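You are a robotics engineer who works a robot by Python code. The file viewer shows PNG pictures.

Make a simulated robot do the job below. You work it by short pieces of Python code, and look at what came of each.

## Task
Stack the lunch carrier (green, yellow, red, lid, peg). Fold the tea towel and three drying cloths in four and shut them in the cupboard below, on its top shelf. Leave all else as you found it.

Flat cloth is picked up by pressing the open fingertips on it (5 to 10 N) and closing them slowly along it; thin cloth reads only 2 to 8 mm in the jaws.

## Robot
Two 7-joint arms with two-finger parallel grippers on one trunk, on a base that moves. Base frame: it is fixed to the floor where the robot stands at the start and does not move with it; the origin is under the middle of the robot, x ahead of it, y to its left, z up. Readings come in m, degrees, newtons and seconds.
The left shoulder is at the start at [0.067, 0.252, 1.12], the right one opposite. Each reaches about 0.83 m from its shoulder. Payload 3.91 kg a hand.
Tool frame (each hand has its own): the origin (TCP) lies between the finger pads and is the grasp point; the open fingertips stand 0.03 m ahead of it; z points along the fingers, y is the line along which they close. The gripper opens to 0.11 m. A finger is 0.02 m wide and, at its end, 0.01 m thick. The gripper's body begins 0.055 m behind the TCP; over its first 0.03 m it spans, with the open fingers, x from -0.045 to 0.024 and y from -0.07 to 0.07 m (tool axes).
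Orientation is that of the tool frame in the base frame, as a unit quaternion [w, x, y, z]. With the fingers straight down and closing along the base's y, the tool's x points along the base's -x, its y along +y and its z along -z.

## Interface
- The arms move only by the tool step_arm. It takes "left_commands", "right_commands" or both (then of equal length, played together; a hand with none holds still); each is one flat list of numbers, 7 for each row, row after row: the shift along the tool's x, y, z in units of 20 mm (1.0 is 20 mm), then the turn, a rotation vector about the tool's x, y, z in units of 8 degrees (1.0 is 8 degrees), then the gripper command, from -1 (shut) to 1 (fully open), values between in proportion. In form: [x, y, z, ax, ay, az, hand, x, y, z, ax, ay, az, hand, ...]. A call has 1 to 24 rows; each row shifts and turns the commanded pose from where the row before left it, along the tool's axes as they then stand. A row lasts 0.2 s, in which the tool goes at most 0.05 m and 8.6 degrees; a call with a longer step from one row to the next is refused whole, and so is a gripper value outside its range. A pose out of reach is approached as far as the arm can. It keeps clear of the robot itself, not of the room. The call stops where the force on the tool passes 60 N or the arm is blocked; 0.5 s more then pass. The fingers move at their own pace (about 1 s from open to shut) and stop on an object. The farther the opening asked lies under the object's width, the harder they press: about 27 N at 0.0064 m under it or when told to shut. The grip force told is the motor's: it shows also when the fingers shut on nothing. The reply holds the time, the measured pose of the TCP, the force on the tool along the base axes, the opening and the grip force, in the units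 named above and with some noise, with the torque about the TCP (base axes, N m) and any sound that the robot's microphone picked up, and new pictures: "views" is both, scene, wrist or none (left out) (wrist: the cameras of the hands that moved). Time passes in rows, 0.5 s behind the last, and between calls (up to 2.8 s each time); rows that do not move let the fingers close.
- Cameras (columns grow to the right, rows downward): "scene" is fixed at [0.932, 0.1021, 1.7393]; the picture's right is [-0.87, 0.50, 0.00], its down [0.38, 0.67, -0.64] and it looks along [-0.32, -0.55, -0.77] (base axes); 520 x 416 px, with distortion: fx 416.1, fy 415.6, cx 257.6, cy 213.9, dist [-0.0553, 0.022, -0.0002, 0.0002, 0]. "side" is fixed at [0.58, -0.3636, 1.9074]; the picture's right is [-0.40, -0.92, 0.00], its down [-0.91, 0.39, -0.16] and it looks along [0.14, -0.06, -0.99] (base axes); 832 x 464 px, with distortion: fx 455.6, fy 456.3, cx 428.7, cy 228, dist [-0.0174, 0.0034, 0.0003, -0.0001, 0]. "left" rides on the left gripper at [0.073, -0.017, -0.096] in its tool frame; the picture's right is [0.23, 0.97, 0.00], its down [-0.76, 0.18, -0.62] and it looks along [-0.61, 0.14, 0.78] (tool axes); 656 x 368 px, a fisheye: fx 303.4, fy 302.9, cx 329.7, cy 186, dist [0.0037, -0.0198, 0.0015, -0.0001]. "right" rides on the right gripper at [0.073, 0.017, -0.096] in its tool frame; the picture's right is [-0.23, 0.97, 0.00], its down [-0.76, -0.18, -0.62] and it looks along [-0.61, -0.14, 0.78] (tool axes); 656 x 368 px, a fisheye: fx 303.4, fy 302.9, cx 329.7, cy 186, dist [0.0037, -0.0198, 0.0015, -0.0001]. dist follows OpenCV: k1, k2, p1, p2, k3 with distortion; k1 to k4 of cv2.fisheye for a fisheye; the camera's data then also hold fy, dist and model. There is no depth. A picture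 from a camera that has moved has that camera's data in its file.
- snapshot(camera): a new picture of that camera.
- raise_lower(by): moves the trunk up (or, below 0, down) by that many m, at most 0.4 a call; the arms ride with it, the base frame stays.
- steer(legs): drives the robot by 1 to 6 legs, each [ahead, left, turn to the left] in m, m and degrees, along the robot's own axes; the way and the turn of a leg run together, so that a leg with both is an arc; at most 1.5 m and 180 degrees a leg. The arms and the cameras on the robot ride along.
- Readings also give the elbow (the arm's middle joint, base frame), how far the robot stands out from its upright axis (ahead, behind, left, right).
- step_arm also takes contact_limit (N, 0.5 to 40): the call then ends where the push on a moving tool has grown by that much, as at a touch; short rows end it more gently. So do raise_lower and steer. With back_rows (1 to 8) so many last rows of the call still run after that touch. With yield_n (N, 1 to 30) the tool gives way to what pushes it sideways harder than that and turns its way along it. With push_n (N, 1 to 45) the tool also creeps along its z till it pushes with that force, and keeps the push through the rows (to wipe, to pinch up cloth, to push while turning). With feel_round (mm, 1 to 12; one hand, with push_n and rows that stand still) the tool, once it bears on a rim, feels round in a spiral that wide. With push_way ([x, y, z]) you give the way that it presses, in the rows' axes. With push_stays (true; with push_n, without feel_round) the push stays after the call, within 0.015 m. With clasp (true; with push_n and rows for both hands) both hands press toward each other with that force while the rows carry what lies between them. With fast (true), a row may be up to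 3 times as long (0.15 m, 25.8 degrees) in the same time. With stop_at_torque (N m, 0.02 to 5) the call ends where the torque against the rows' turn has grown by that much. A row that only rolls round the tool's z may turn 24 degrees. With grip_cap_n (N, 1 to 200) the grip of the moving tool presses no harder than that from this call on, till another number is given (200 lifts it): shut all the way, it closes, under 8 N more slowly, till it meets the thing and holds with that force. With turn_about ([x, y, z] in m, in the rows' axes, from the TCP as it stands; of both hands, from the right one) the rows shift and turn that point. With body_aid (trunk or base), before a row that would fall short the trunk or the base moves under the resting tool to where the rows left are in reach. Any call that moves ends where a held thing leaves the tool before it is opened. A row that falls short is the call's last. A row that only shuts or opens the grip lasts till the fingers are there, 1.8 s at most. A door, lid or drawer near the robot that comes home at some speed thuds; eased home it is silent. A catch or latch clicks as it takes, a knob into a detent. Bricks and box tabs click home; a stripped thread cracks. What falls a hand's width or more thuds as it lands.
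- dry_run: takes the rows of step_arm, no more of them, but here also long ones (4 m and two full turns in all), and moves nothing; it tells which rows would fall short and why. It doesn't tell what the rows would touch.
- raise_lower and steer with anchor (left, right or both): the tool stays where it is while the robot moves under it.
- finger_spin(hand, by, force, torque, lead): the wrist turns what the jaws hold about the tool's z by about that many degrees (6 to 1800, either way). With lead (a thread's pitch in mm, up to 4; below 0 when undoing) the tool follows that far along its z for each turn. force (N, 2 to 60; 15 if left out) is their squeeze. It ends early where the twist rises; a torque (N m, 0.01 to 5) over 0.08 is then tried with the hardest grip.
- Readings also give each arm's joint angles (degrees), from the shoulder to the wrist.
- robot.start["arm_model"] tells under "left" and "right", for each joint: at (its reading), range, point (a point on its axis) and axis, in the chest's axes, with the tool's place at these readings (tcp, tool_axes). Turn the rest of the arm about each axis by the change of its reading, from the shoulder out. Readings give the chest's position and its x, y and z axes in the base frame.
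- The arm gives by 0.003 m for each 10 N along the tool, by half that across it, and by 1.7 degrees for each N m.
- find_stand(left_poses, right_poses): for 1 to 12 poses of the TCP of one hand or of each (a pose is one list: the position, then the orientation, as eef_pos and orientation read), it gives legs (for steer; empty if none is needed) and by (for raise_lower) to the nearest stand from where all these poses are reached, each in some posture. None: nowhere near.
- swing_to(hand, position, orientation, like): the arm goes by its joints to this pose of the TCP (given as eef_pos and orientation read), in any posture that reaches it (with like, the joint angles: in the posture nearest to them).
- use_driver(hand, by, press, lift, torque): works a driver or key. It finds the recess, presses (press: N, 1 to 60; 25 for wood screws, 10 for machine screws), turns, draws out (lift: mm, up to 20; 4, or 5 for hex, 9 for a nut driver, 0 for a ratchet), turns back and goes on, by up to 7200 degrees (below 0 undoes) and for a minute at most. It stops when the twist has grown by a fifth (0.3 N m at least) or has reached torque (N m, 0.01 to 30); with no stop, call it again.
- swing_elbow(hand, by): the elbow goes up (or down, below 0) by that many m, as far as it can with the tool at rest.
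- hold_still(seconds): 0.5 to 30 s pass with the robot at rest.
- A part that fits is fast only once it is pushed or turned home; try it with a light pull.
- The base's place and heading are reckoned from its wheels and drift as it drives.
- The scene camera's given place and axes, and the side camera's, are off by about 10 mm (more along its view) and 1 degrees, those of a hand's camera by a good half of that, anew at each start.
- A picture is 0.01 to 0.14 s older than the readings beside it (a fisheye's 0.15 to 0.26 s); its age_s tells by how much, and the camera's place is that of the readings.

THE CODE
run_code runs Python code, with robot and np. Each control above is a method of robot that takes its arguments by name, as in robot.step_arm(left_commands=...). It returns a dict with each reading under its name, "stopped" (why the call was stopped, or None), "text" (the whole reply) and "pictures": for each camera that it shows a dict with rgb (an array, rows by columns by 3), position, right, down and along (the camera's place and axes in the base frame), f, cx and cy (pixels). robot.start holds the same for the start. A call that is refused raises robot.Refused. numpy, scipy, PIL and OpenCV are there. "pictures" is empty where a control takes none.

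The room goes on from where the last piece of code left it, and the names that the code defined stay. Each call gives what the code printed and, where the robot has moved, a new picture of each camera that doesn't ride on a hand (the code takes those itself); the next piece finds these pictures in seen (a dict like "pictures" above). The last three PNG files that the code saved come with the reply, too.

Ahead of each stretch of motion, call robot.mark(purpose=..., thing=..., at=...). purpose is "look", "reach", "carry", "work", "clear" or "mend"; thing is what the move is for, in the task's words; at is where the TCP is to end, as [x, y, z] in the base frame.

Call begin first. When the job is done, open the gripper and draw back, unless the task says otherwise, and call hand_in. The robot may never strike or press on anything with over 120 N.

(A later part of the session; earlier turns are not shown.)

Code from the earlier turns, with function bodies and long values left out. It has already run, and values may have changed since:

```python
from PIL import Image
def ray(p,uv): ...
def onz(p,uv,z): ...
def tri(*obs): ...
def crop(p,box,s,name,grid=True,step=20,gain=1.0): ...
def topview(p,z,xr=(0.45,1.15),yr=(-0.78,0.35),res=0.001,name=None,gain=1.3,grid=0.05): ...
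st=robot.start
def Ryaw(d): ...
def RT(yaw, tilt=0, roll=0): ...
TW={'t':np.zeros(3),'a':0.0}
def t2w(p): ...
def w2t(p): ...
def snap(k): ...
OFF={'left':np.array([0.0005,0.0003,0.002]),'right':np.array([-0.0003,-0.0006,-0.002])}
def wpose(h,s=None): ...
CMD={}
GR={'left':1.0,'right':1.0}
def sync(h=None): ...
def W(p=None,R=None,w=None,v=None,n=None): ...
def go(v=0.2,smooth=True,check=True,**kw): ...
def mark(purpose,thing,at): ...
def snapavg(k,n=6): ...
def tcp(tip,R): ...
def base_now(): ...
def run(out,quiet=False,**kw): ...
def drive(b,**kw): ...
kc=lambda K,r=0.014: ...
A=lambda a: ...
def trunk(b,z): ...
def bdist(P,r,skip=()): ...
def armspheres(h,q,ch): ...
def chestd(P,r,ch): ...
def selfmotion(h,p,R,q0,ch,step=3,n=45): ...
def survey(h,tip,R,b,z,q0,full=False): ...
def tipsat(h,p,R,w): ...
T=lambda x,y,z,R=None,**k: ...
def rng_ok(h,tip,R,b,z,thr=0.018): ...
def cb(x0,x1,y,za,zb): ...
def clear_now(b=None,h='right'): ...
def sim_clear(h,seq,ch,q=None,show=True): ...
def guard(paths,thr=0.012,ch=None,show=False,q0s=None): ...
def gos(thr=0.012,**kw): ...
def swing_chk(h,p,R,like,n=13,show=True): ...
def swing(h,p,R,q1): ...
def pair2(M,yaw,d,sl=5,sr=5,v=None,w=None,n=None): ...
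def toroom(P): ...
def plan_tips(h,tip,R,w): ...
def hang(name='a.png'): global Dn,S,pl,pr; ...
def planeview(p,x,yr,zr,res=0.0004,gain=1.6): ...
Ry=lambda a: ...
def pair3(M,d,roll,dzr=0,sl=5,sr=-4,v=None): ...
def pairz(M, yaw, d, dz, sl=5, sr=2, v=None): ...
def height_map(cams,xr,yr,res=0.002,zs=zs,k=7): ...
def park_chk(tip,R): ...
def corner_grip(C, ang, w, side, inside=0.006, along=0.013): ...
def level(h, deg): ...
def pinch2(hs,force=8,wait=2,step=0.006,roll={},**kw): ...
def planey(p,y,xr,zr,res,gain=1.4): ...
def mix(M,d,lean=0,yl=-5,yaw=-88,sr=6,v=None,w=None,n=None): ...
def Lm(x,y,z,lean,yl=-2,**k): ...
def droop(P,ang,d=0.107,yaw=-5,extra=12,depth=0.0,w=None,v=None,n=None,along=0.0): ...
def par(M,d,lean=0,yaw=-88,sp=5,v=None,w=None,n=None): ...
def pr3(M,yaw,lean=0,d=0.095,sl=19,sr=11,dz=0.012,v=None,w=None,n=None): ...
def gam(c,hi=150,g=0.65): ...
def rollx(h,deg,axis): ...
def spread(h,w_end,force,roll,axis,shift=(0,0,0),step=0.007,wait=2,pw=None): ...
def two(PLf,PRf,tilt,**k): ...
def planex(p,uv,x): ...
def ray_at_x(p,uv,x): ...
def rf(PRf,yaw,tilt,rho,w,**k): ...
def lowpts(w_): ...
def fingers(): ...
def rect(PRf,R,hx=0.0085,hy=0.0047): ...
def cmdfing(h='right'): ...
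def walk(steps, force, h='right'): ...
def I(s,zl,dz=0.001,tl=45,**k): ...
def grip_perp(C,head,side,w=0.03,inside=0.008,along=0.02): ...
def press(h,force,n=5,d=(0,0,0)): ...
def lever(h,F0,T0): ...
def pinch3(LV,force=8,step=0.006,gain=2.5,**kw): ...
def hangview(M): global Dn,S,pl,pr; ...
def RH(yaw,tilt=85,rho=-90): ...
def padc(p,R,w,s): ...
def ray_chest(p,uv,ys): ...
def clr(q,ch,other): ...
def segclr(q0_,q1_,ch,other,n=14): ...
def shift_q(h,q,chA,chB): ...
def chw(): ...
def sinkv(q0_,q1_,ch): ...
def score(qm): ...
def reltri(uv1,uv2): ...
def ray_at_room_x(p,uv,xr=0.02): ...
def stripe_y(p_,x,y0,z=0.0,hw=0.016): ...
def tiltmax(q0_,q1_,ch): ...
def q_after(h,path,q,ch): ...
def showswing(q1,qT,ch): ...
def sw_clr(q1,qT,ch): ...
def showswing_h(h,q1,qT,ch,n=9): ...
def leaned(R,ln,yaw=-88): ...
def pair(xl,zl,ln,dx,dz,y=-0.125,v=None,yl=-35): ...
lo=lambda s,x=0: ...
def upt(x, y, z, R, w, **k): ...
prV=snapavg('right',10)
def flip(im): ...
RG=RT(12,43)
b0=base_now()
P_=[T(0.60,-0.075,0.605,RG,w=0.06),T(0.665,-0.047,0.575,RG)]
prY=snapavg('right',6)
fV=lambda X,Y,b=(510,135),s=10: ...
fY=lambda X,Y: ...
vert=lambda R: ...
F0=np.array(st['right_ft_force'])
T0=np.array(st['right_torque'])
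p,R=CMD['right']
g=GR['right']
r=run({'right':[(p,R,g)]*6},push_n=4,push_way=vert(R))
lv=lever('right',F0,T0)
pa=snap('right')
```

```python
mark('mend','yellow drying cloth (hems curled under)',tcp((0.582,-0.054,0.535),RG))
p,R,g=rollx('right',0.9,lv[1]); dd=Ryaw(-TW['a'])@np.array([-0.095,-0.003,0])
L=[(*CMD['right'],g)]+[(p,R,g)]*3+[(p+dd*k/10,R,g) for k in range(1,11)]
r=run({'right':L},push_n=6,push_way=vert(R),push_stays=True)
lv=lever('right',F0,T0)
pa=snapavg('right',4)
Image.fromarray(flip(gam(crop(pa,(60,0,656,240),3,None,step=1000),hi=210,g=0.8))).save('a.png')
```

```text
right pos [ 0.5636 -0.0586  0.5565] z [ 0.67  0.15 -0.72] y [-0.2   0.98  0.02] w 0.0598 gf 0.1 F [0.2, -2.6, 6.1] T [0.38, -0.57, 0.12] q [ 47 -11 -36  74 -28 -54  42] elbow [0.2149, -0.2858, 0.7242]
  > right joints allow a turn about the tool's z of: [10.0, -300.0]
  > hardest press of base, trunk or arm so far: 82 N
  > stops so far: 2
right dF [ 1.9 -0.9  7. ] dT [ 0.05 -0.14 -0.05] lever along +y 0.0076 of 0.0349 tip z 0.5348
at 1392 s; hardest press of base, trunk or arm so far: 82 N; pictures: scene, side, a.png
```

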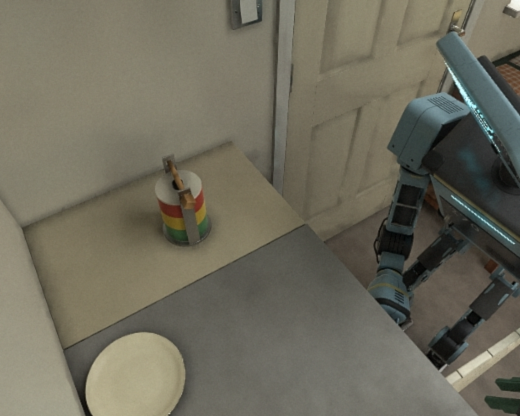

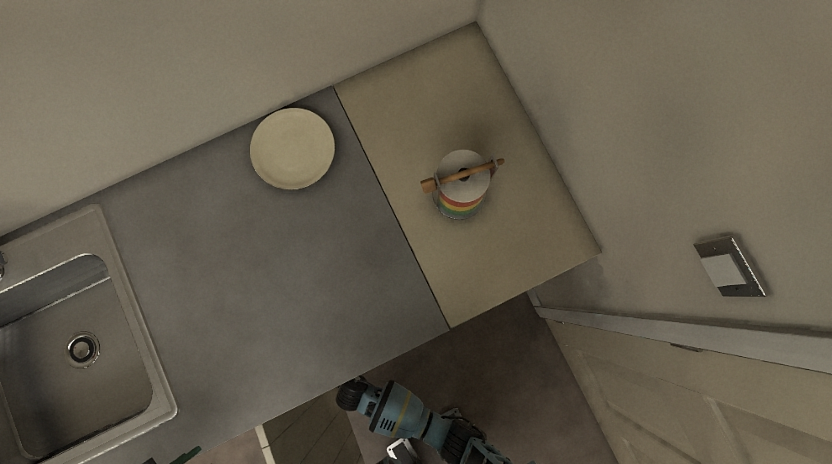

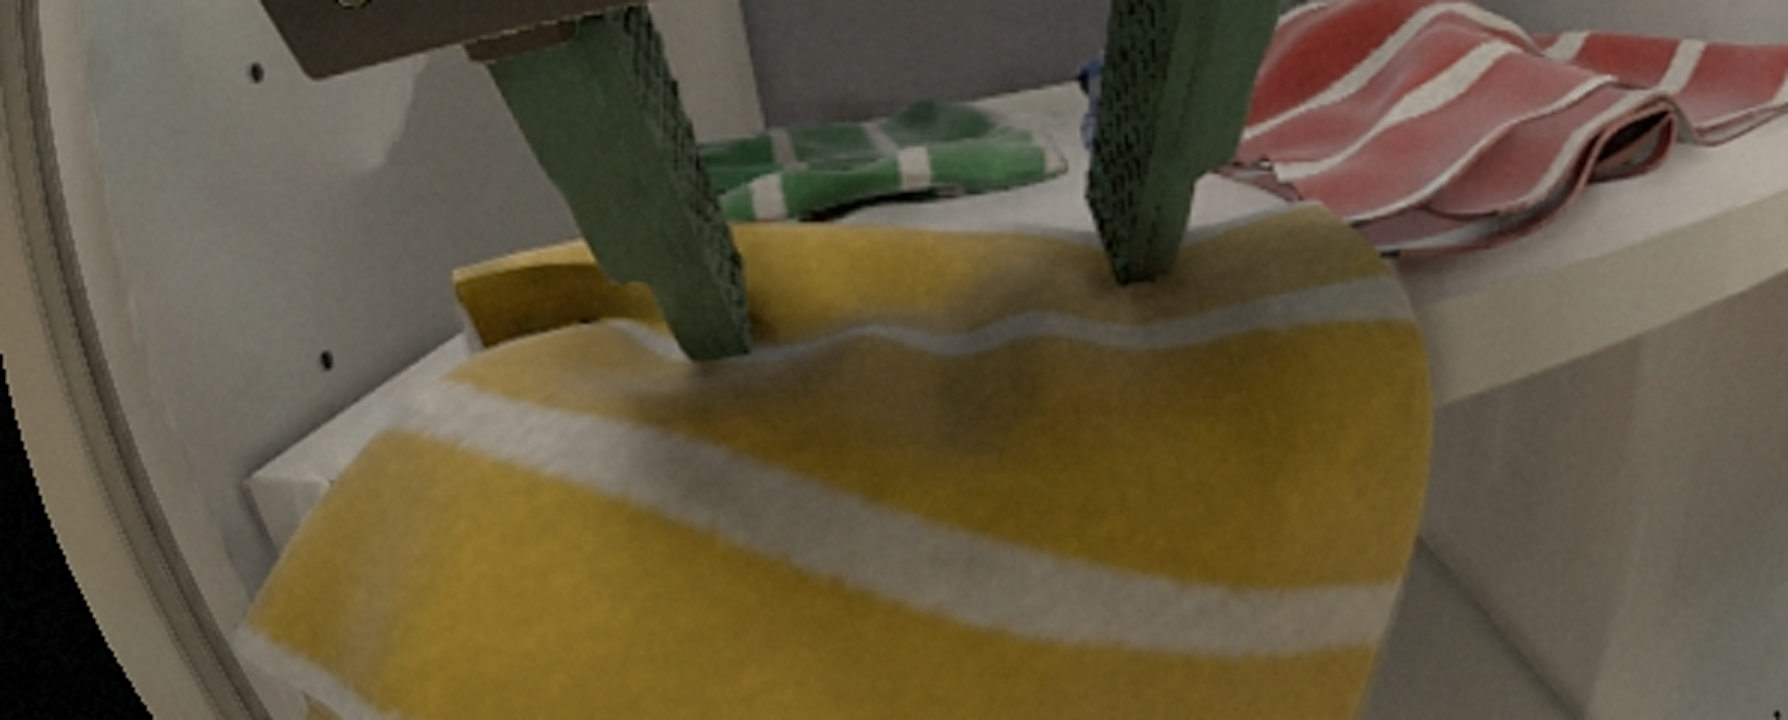

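```python
for nm,X,Y,z in(('shelf FL corner',248,482,0.523),('edge near cloth',325,482,0.523),('edge right',1425,308,0.523),('edge far right',1780,205,0.523),('farL low',470,340,0.524),('left finger',720,358,0.528),('right finger',1140,283,0.528),('farR',1315,203,0.529),('red nearL',1385,255,0.524),('s2 sil',610,322,0.545),('s1 sil',420,405,0.545)):
    print(nm,onz(pa,fY(X,Y),z).round(3))
p,R=wpose('right'); tip=p+0.03*R[:,2]
print('contacts',(tip+0.01*R[:,0]+0.035*R[:,1]).round(3),(tip+0.01*R[:,0]-0.035*R[:,1]).round(3))
Image.fromarray(flip(gam(crop(pa,(400,0,656,170),7,None,step=1000),hi=190,g=0.75))).save('a.png')
```

```text
shelf FL corner [0.547 0.078 0.523]
edge near cloth [0.548 0.054 0.523]
edge right [ 0.56  -0.128  0.523]
edge far right [ 0.56  -0.208  0.523]
farL low [0.629 0.072 0.524]
left finger [ 0.58  -0.016  0.528]
right finger [ 0.585 -0.088  0.528]
farR [ 0.61  -0.128  0.529]
red nearL [ 0.585 -0.132  0.524]
s2 sil [ 0.551 -0.014  0.545]
s1 sil [0.524 0.002 0.545]
contacts [ 0.57  -0.021  0.529] [ 0.584 -0.09   0.527]
at 1392 s; hardest press of base, trunk or arm so far: 82 N; pictures: a.png
```

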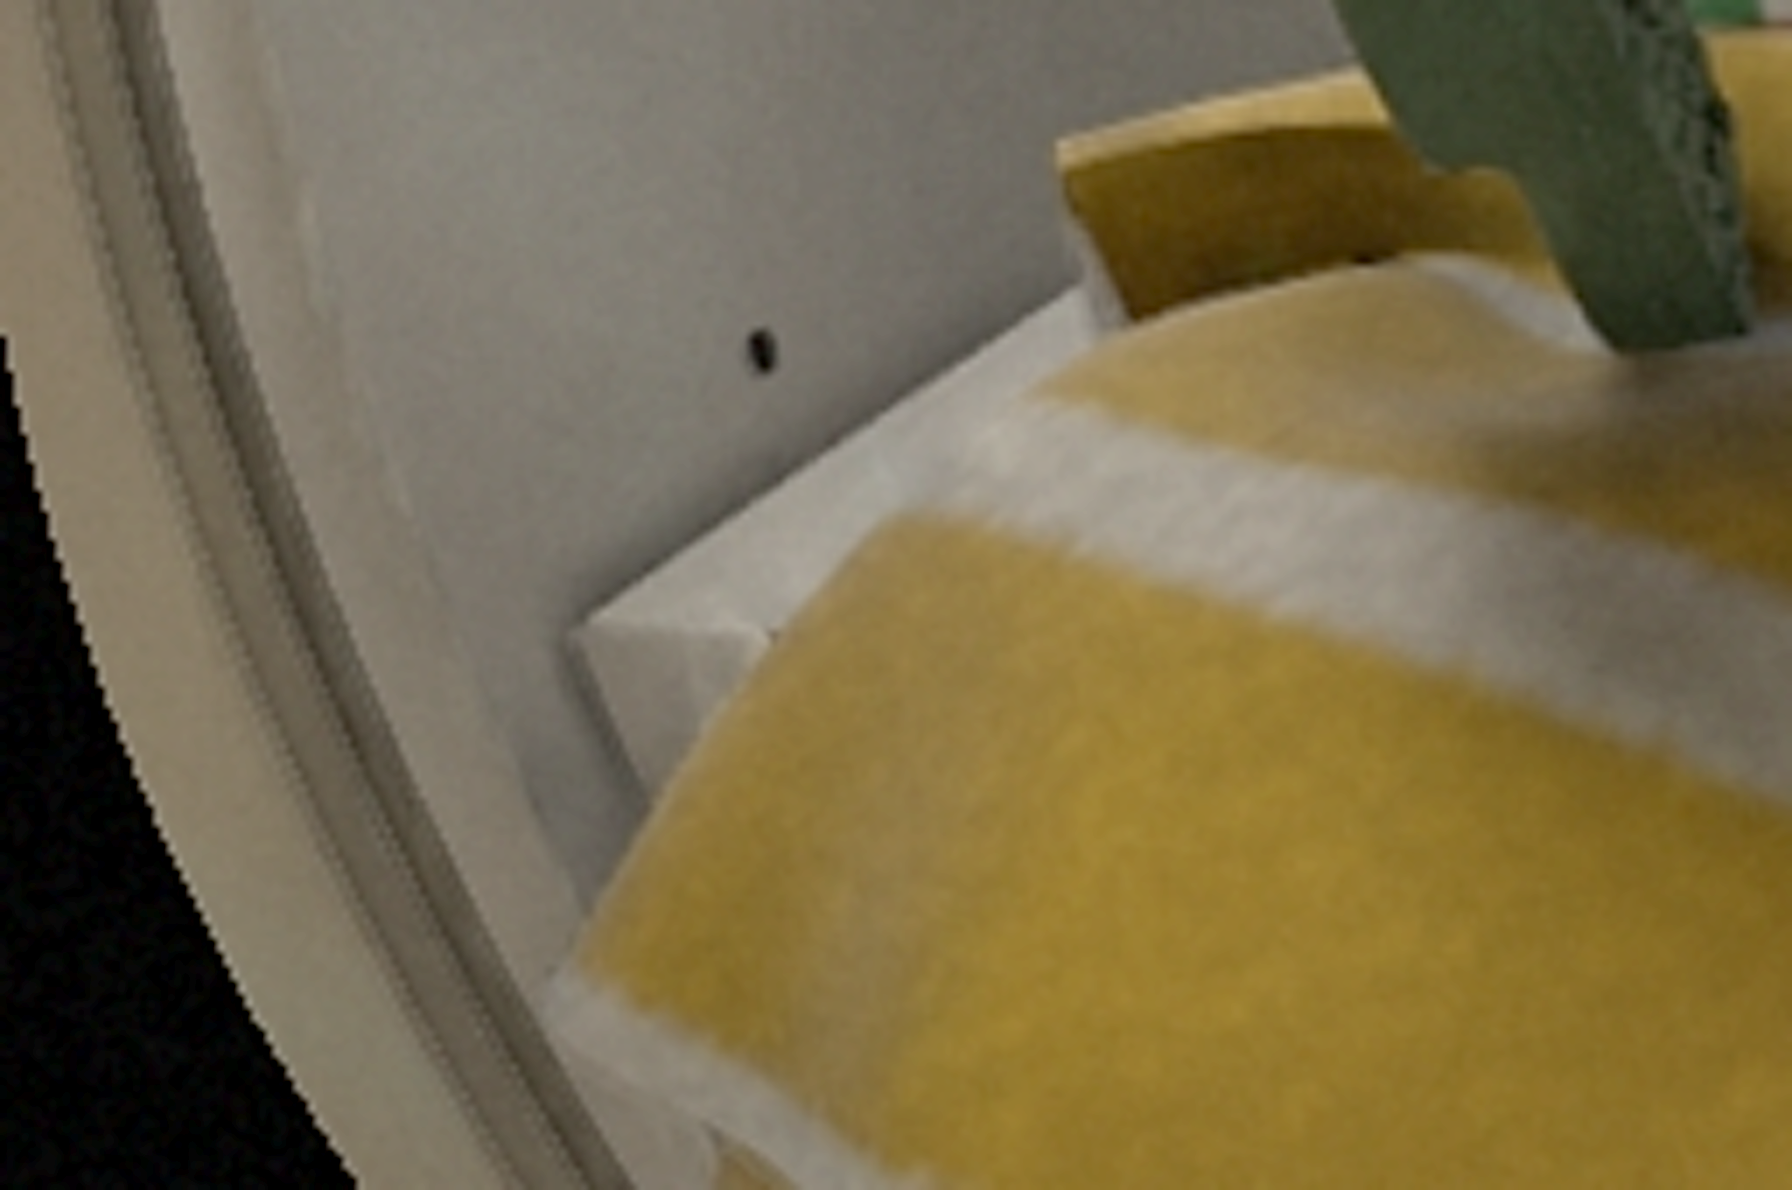

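```python
p0_,R0_=CMD['right']; g=GR['right']; pw,Rw=wpose('right')
piv=w2t(np.array([0.572,-0.02,p0_[2]])-OFF['right']); piv[2]=p0_[2]
def turned(a,d):
    Q=Ryaw(a); return (piv+Q@(p0_-piv)+Ryaw(-TW['a'])@np.array(d,float),Q@R0_,g)
L=[(p0_,R0_,g)]+[turned(20*k/6,(-0.012*k/6,-0.002*k/6,0)) for k in range(1,7)]
e=L[-1]; print(guard({'right':[W(t2w(e[0]),Ryaw(TW['a'])@e[1])]},0.02,ch=chw(),show=True))
r=run({'right':L},push_n=6,push_way=vert(R0_),push_stays=True)
lv=lever('right',F0,T0)
pa=snapavg('right',4)
Image.fromarray(flip(gam(crop(pa,(60,0,656,240),3,None,step=1000),hi=210,g=0.8))).save('a.png')
```

```text
right 0 [ 0.566 -0.061  0.556] min 0.068 lwall13 [ 50  -1 -41  77  -4 -48  21] elbow [ 0.24 -0.35  0.72] err 0.000
(np.float64(0.06774267701118147), 'right0lwall13')
right pos [ 0.5642 -0.0613  0.557 ] z [ 0.58  0.37 -0.72] y [-0.53  0.85  0.02] w 0.0599 gf 0.0 F [-1.6, -1.6, 6.6] T [0.38, -0.44, -0.07] q [ 50  -1 -41  78  -4 -49  21] elbow [0.24, -0.3359, 0.7199]
  > right joints allow a turn about the tool's z of: [40.0, -300.0]
  > hardest press of base, trunk or arm so far: 82 N
  > stops so far: 2
right dF [0.1 0.1 7.5] dT [ 0.05 -0.01 -0.24] lever along +y 0.0049 of 0.0350 tip z 0.5353
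at 1396 s; hardest press of base, trunk or arm so far: 82 N; pictures: scene, side, a.png
```

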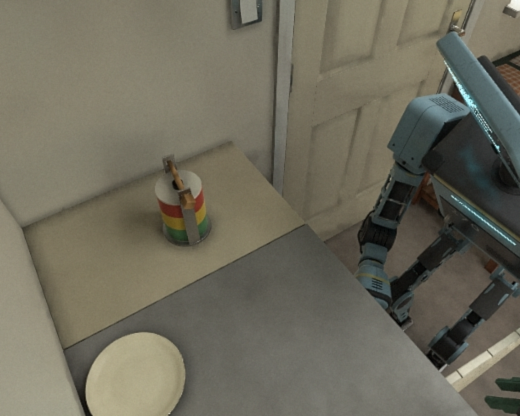

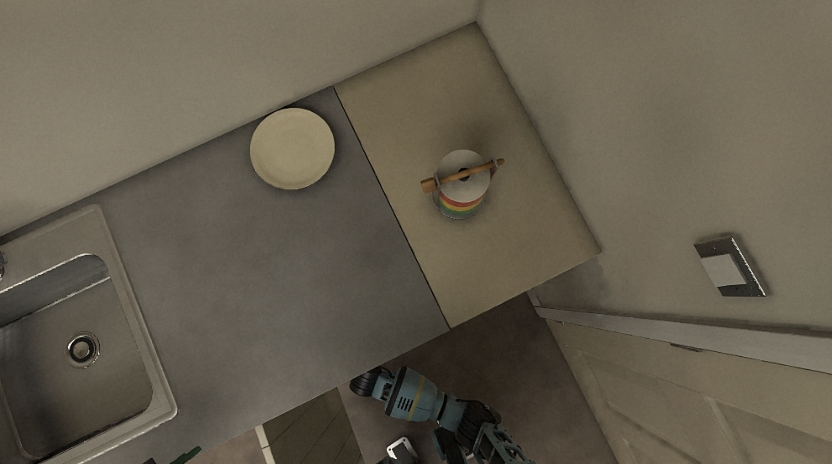

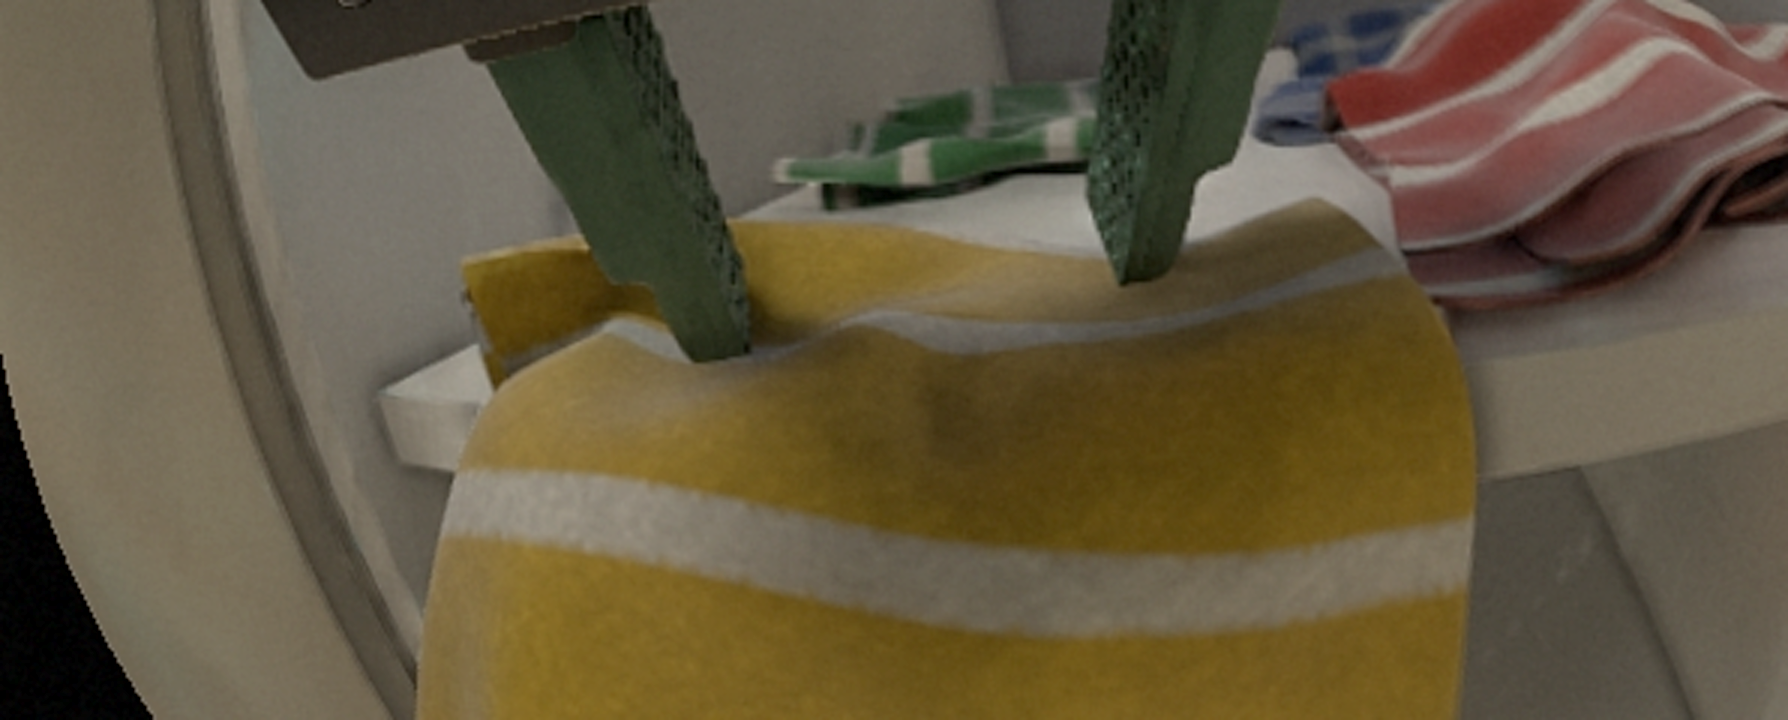

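```python
def rx(p,uv,x):
    d=ray(p,uv); return (p['position']+d*(x-p['position'][0])/d[0]).round(3)
print(pa['position'])
for nm,X,Y in(('s1 left',452,505),('s1 mid',1000,590),('s1 right',1472,555),('low left',418,700),('low right',1462,700),('farL',463,262)):
    print(nm,[rx(pa,fY(X,Y),x) for x in(0.525,0.54,0.555)])
Image.fromarray(flip(gam(crop(pa,(380,0,600,170),7,None,step=1000),hi=170,g=0.75))).save('a.png')
```

```text
[ 0.4536 -0.1179  0.575 ]
s1 left [array([0.525, 0.02 , 0.516]), array([0.54 , 0.049, 0.504]), array([0.555, 0.078, 0.491])]
s1 mid [array([ 0.525, -0.08 ,  0.518]), array([ 0.54 , -0.072,  0.506]), array([ 0.555, -0.064,  0.494])]
s1 right [array([ 0.525, -0.128,  0.522]), array([ 0.54, -0.13,  0.51]), array([ 0.555, -0.132,  0.499])]
low left [array([0.525, 0.089, 0.446]), array([0.54 , 0.132, 0.419]), array([0.555, 0.176, 0.392])]
low right [array([ 0.525, -0.128,  0.502]), array([ 0.54 , -0.131,  0.487]), array([ 0.555, -0.133,  0.471])]
farL [array([ 0.525, -0.008,  0.558]), array([0.54 , 0.015, 0.555]), array([0.555, 0.038, 0.551])]
at 1396 s; hardest press of base, trunk or arm so far: 82 N; pictures: a.png
```

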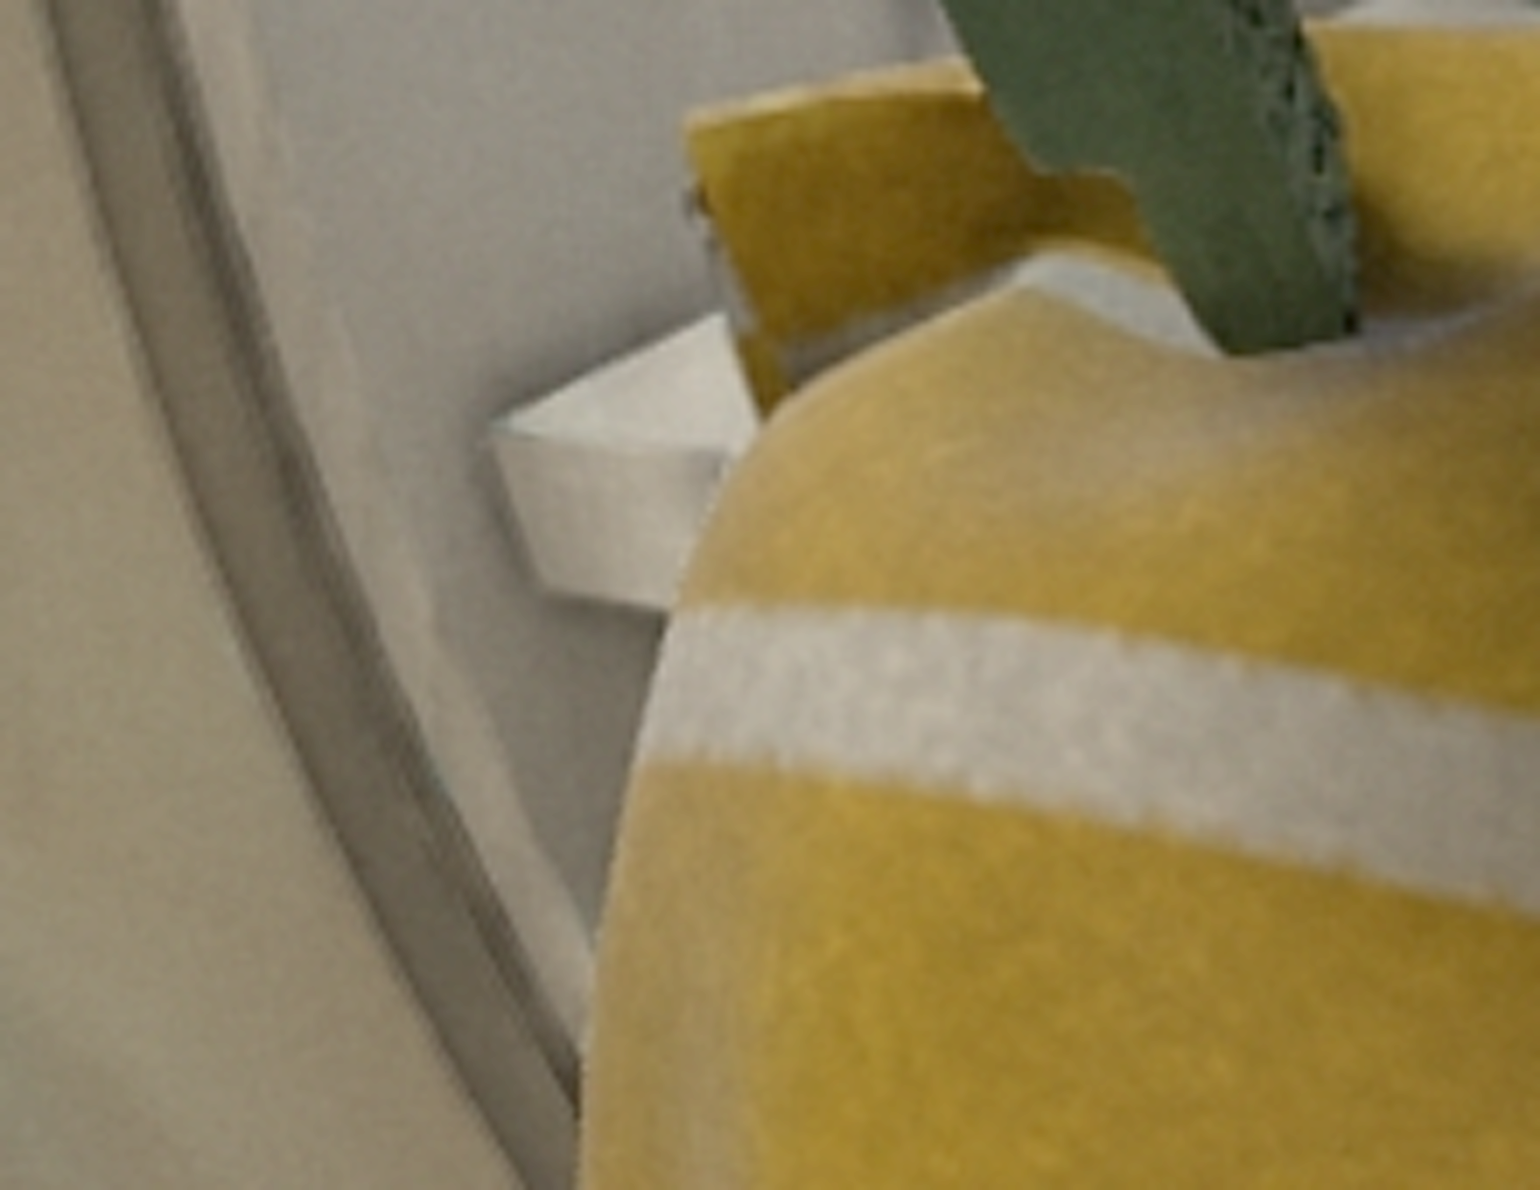

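```python
mark('mend','yellow drying cloth (hems curled under)',tcp((0.675,-0.056,0.535),RT(18,43)))
L=[(*CMD['right'],g)]+[turned(20-8*k/6,(-0.012+0.042*k/6,-0.002-0.002*k/6,0)) for k in range(1,7)]
zc=CMD['right'][0][2]; L=[(np.array([a[0][0],a[0][1],zc]),a[1],a[2]) for a in L]
r=run({'right':L},push_n=6,push_way=vert(R0_),push_stays=True)
pa=snapavg('right',4)
Image.fromarray(flip(gam(crop(pa,(60,0,656,240),3,None,step=1000),hi=210,g=0.8))).save('a.png')
```

```text
right pos [ 0.601  -0.0629  0.5567] z [ 0.62  0.29 -0.72] y [-0.41  0.91  0.02] w 0.0599 gf 0.3 F [-4.3, -1.1, 5.1] T [0.33, -0.46, 0.08] q [ 54  -6 -37  70 -10 -48  27] elbow [0.257, -0.309, 0.732]
  > right joints allow a turn about the tool's z of: [30.0, -300.0]
  > hardest press of base, trunk or arm so far: 82 N
  > stops so far: 2
at 1398 s; hardest press of base, trunk or arm so far: 82 N; pictures: scene, side, a.png
```

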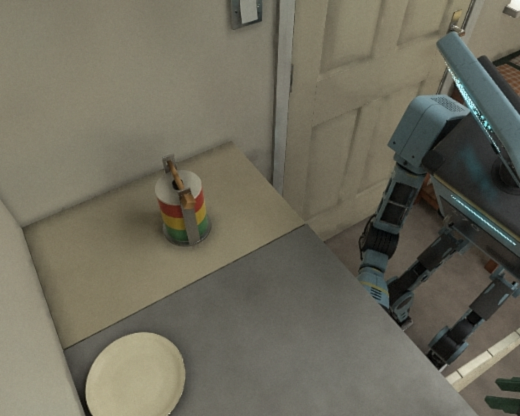

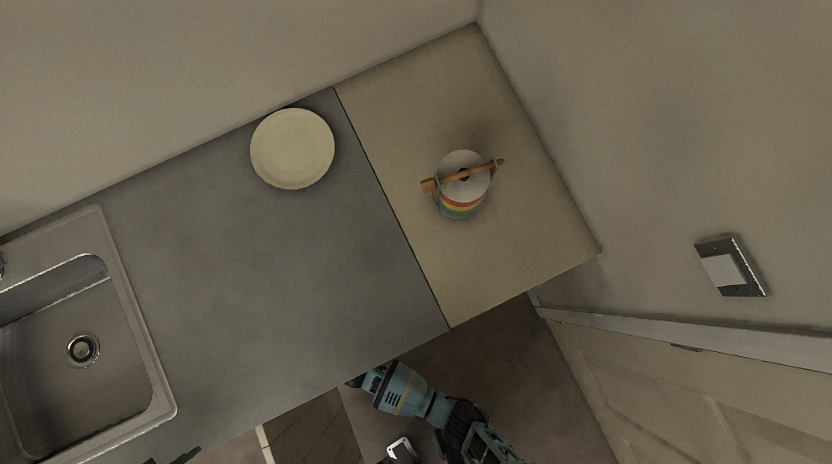

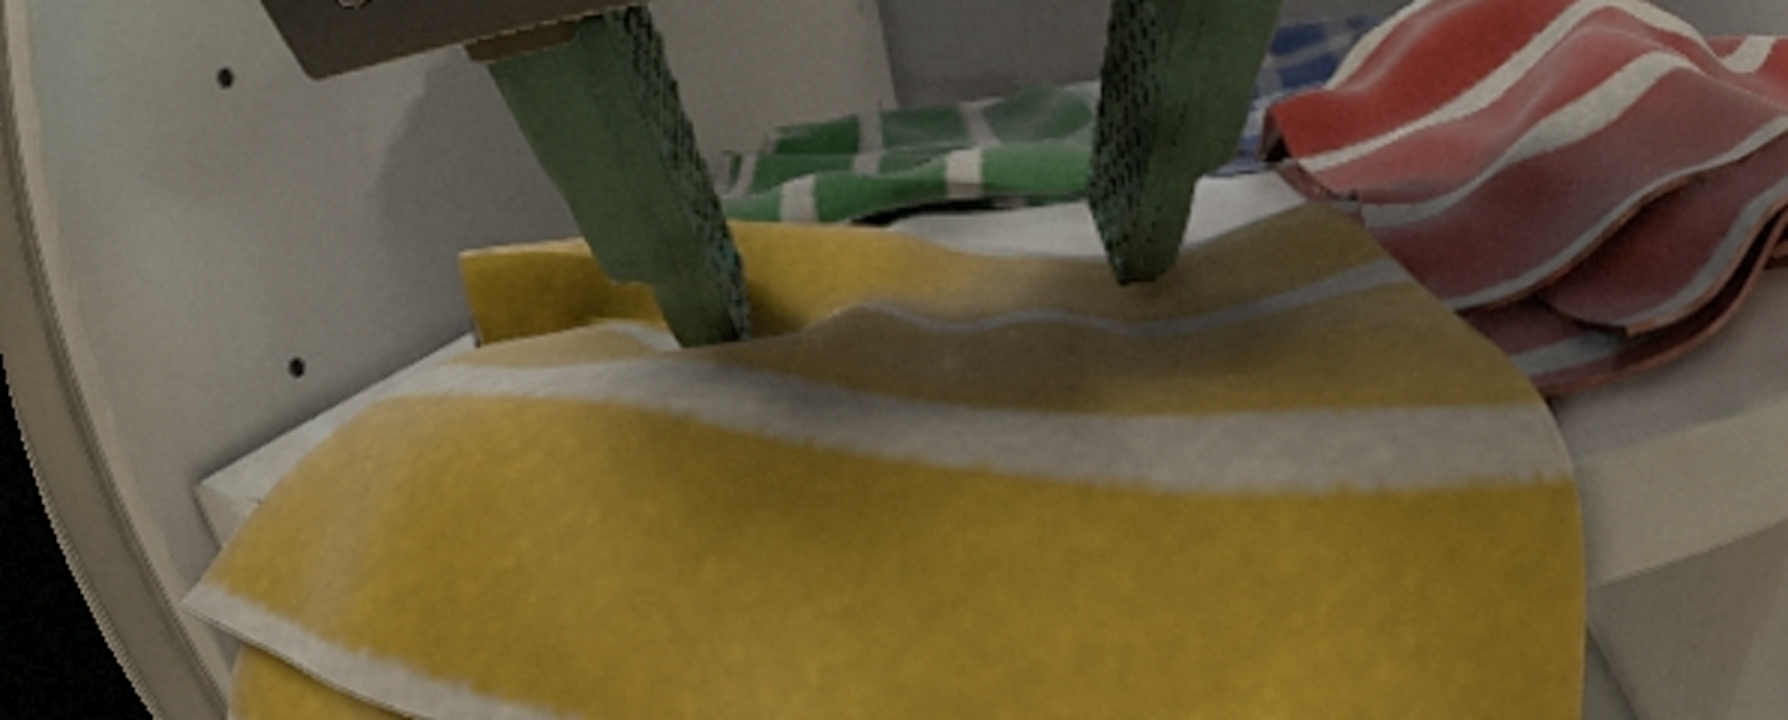

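```python
L=[(*CMD['right'],g)]+[turned(12-6*k/7,(0.030+0.056*k/7,-0.004-0.002*k/7,0)) for k in range(1,8)]
zc=CMD['right'][0][2]; L=[(np.array([a[0][0],a[0][1],zc]),a[1],a[2]) for a in L]
r=run({'right':L},push_n=6,push_way=vert(R0_))
sync(); p,R=wpose('right'); tip=p+0.03*R[:,2]; print(tip)
RG2=RT(8,43)
r=go(right=[T(tip[0],tip[1],0.56,R,v=0.07),T(0.65,-0.045,0.59,RG2,w=0.105)],v=0.1); assert not r['stopped']
pb=snapavg('right',6)
Image.fromarray(flip(gam(crop(pb,(60,0,656,240),3,None,step=1000),hi=200,g=0.8))).save('a.png')
topview(pb,0.532,(0.54,0.80),(-0.20,0.09),0.0003,'b.png',gain=1.4);
```

```text
right pos [ 0.654  -0.0648  0.5565] z [ 0.65  0.22 -0.72] y [-0.31  0.95  0.02] w 0.0599 gf 0.1 F [-4.5, -1.6, 6.6] T [0.33, -0.46, 0.12] q [ 62 -10 -33  55 -14 -44  32] elbow [0.294, -0.2798, 0.7588]
  > right joints allow a turn about the tool's z of: [30.0, -290.0]
  > hardest press of base, trunk or arm so far: 82 N
  > stops so far: 2
[ 0.6737 -0.0581  0.5348]
right pos [ 0.6304 -0.0496  0.608 ] z [ 0.67  0.09 -0.74] y [-0.13  0.99  0.  ] w 0.1046 gf 0.1 F [-1.4, -2.3, -2.7] T [0.27, -0.38, 0.2] q [ 60 -13 -36  65 -22 -61  44] elbow [0.2811, -0.2651, 0.758]
  > right joints allow a turn about the tool's z of: [10.0, -290.0]
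  > hardest press of base, trunk or arm so far: 82 N
  > stops so far: 2
at 1402 s; hardest press of base, trunk or arm so far: 82 N; pictures: scene, side, a.png, b.png
```

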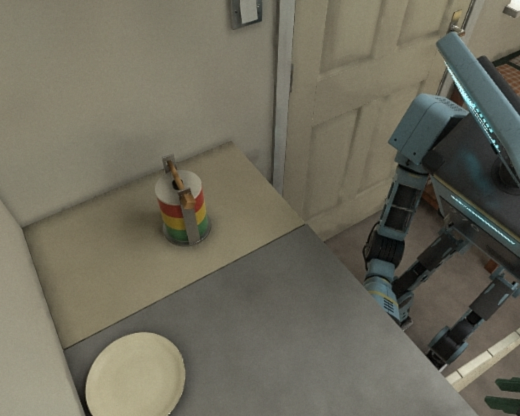

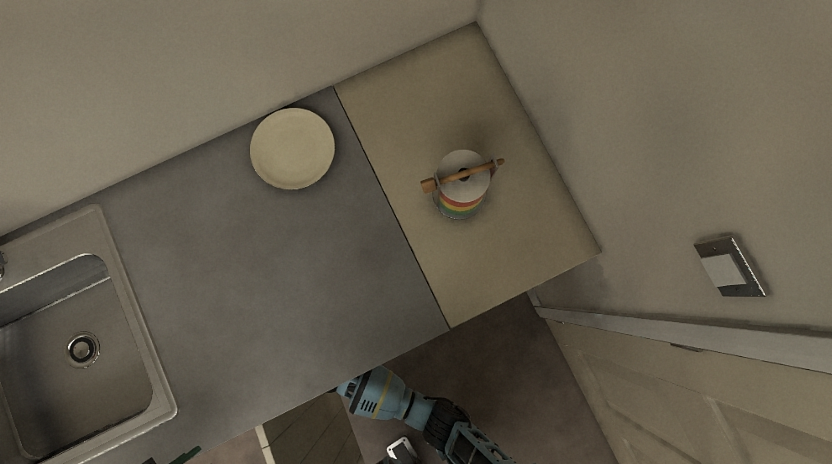

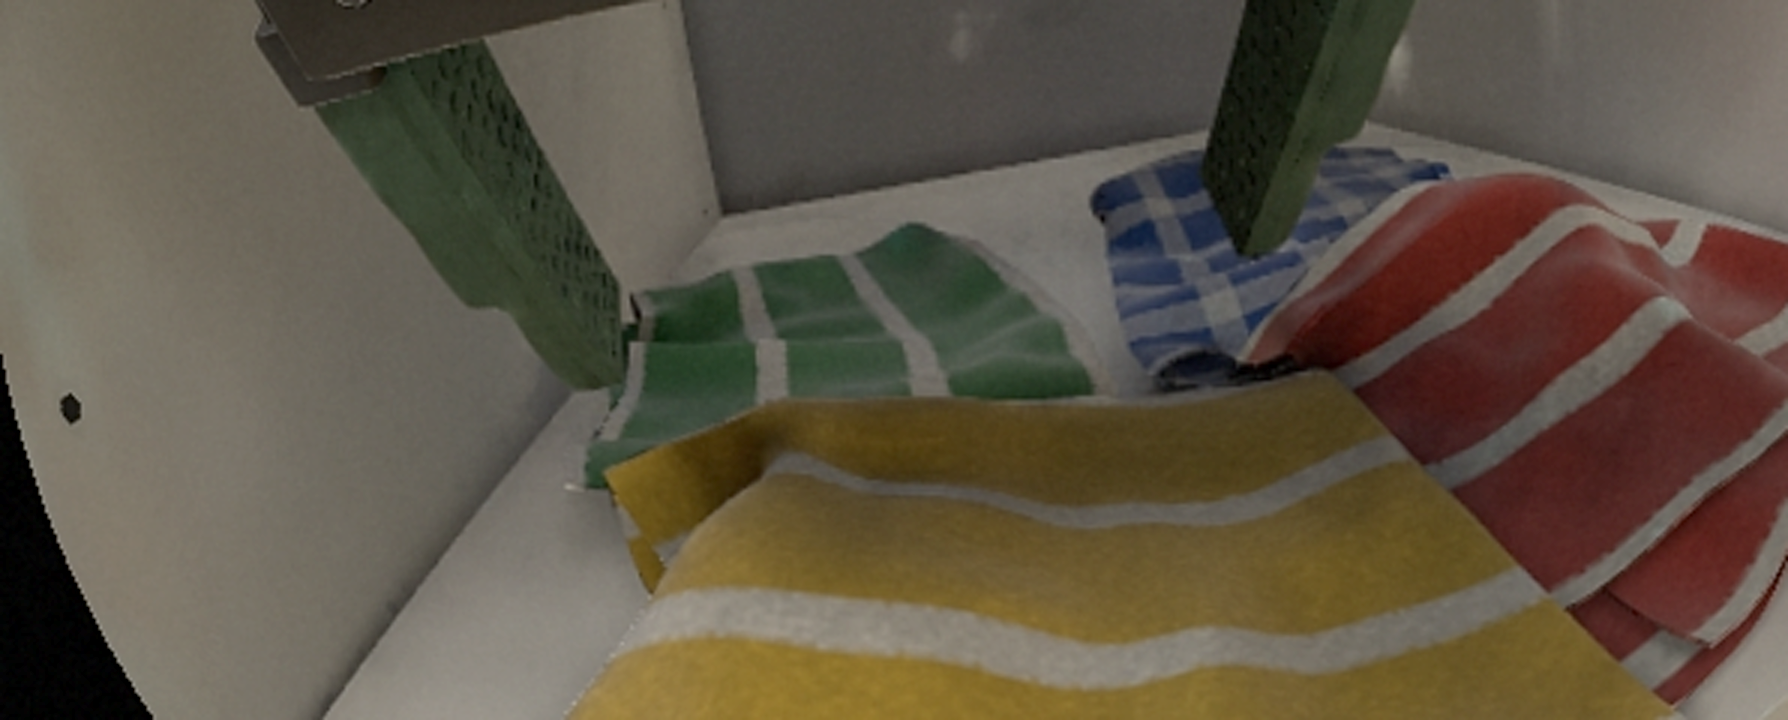

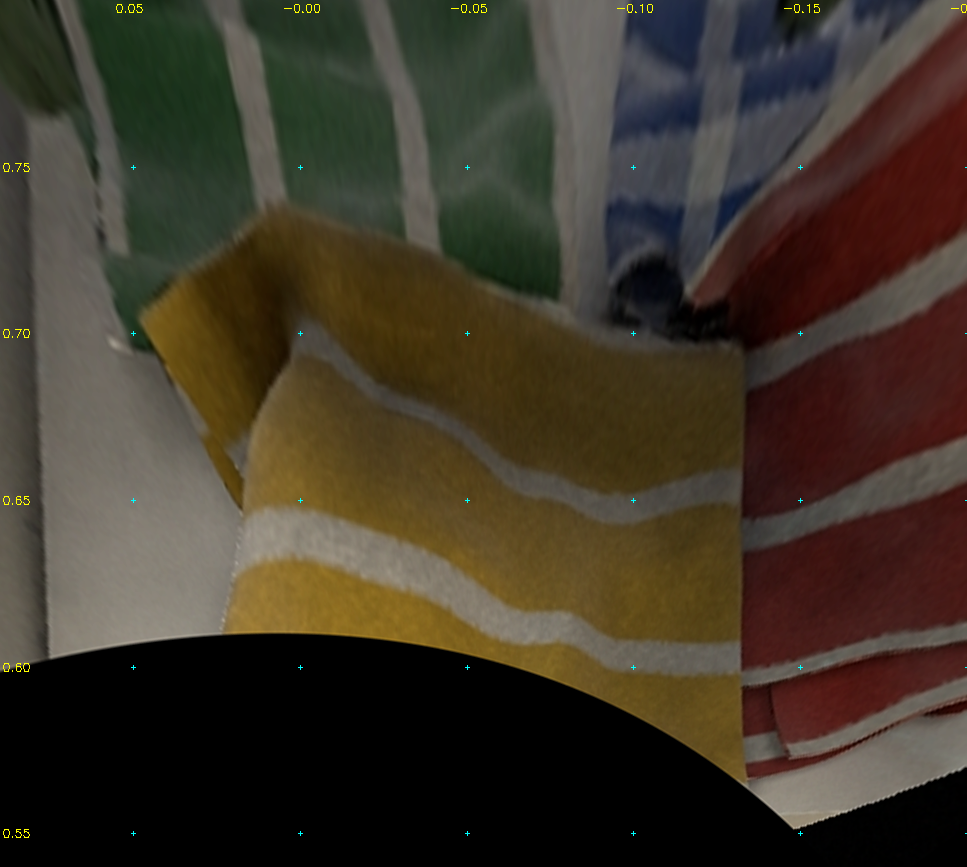

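```python
RG2=RT(6,43)
mark('mend','yellow drying cloth (hems curled under)',tcp((0.684,-0.033,0.535),RG2))
P_=[T(0.665,-0.028,0.574,RG2,w=0.098)]
print(guard({'right':P_+[T(0.69,-0.028,0.535,RG2),T(0.58,-0.028,0.535,RG2)]},0.015,ch=chw(),show=True))
r=go(right=P_,v=0.1); assert not r['stopped']
pc=snapavg('right',6)
Image.fromarray(flip(gam(crop(pc,(360,20,560,150),9,None,step=1000),hi=170,g=0.8))).save('a.png')
Image.fromarray(flip(gam(crop(pb,(360,20,560,150),9,None,step=1000),hi=170,g=0.8))).save('b.png')
```

```text
right 0 [ 0.645 -0.03   0.596] min 0.025 lwall13 [ 65 -17 -36  53 -26 -56  50] elbow [ 0.3  -0.26  0.78] err 0.000
   right 1 [ 0.67  -0.03   0.557] min 0.025 lwall13 [ 75 -21 -35  28 -29 -42  59] elbow [ 0.33 -0.24  0.82] err 0.000
   right 2 [ 0.56  -0.03   0.557] min 0.022 lwall13 [ 51 -15 -41  65 -33 -59  54] elbow [ 0.23 -0.28  0.74] err 0.000
(np.float64(0.022029327815234145), 'right2lwall13')
right pos [ 0.6449 -0.0316  0.5916] z [ 0.67  0.07 -0.74] y [-0.1   0.99  0.  ] w 0.0976 gf 0.0 F [-1.7, -2.1, -2.7] T [0.24, -0.41, 0.2] q [ 67 -15 -40  52 -22 -57  53] elbow [0.3051, -0.247, 0.78]
  > right joints allow a turn about the tool's z of: [10.0, -280.0]
  > hardest press of base, trunk or arm so far: 82 N
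  > stops so far: 2
at 1403 s; hardest press of base, trunk or arm so far: 82 N; pictures: scene, side, a.png, b.png
```

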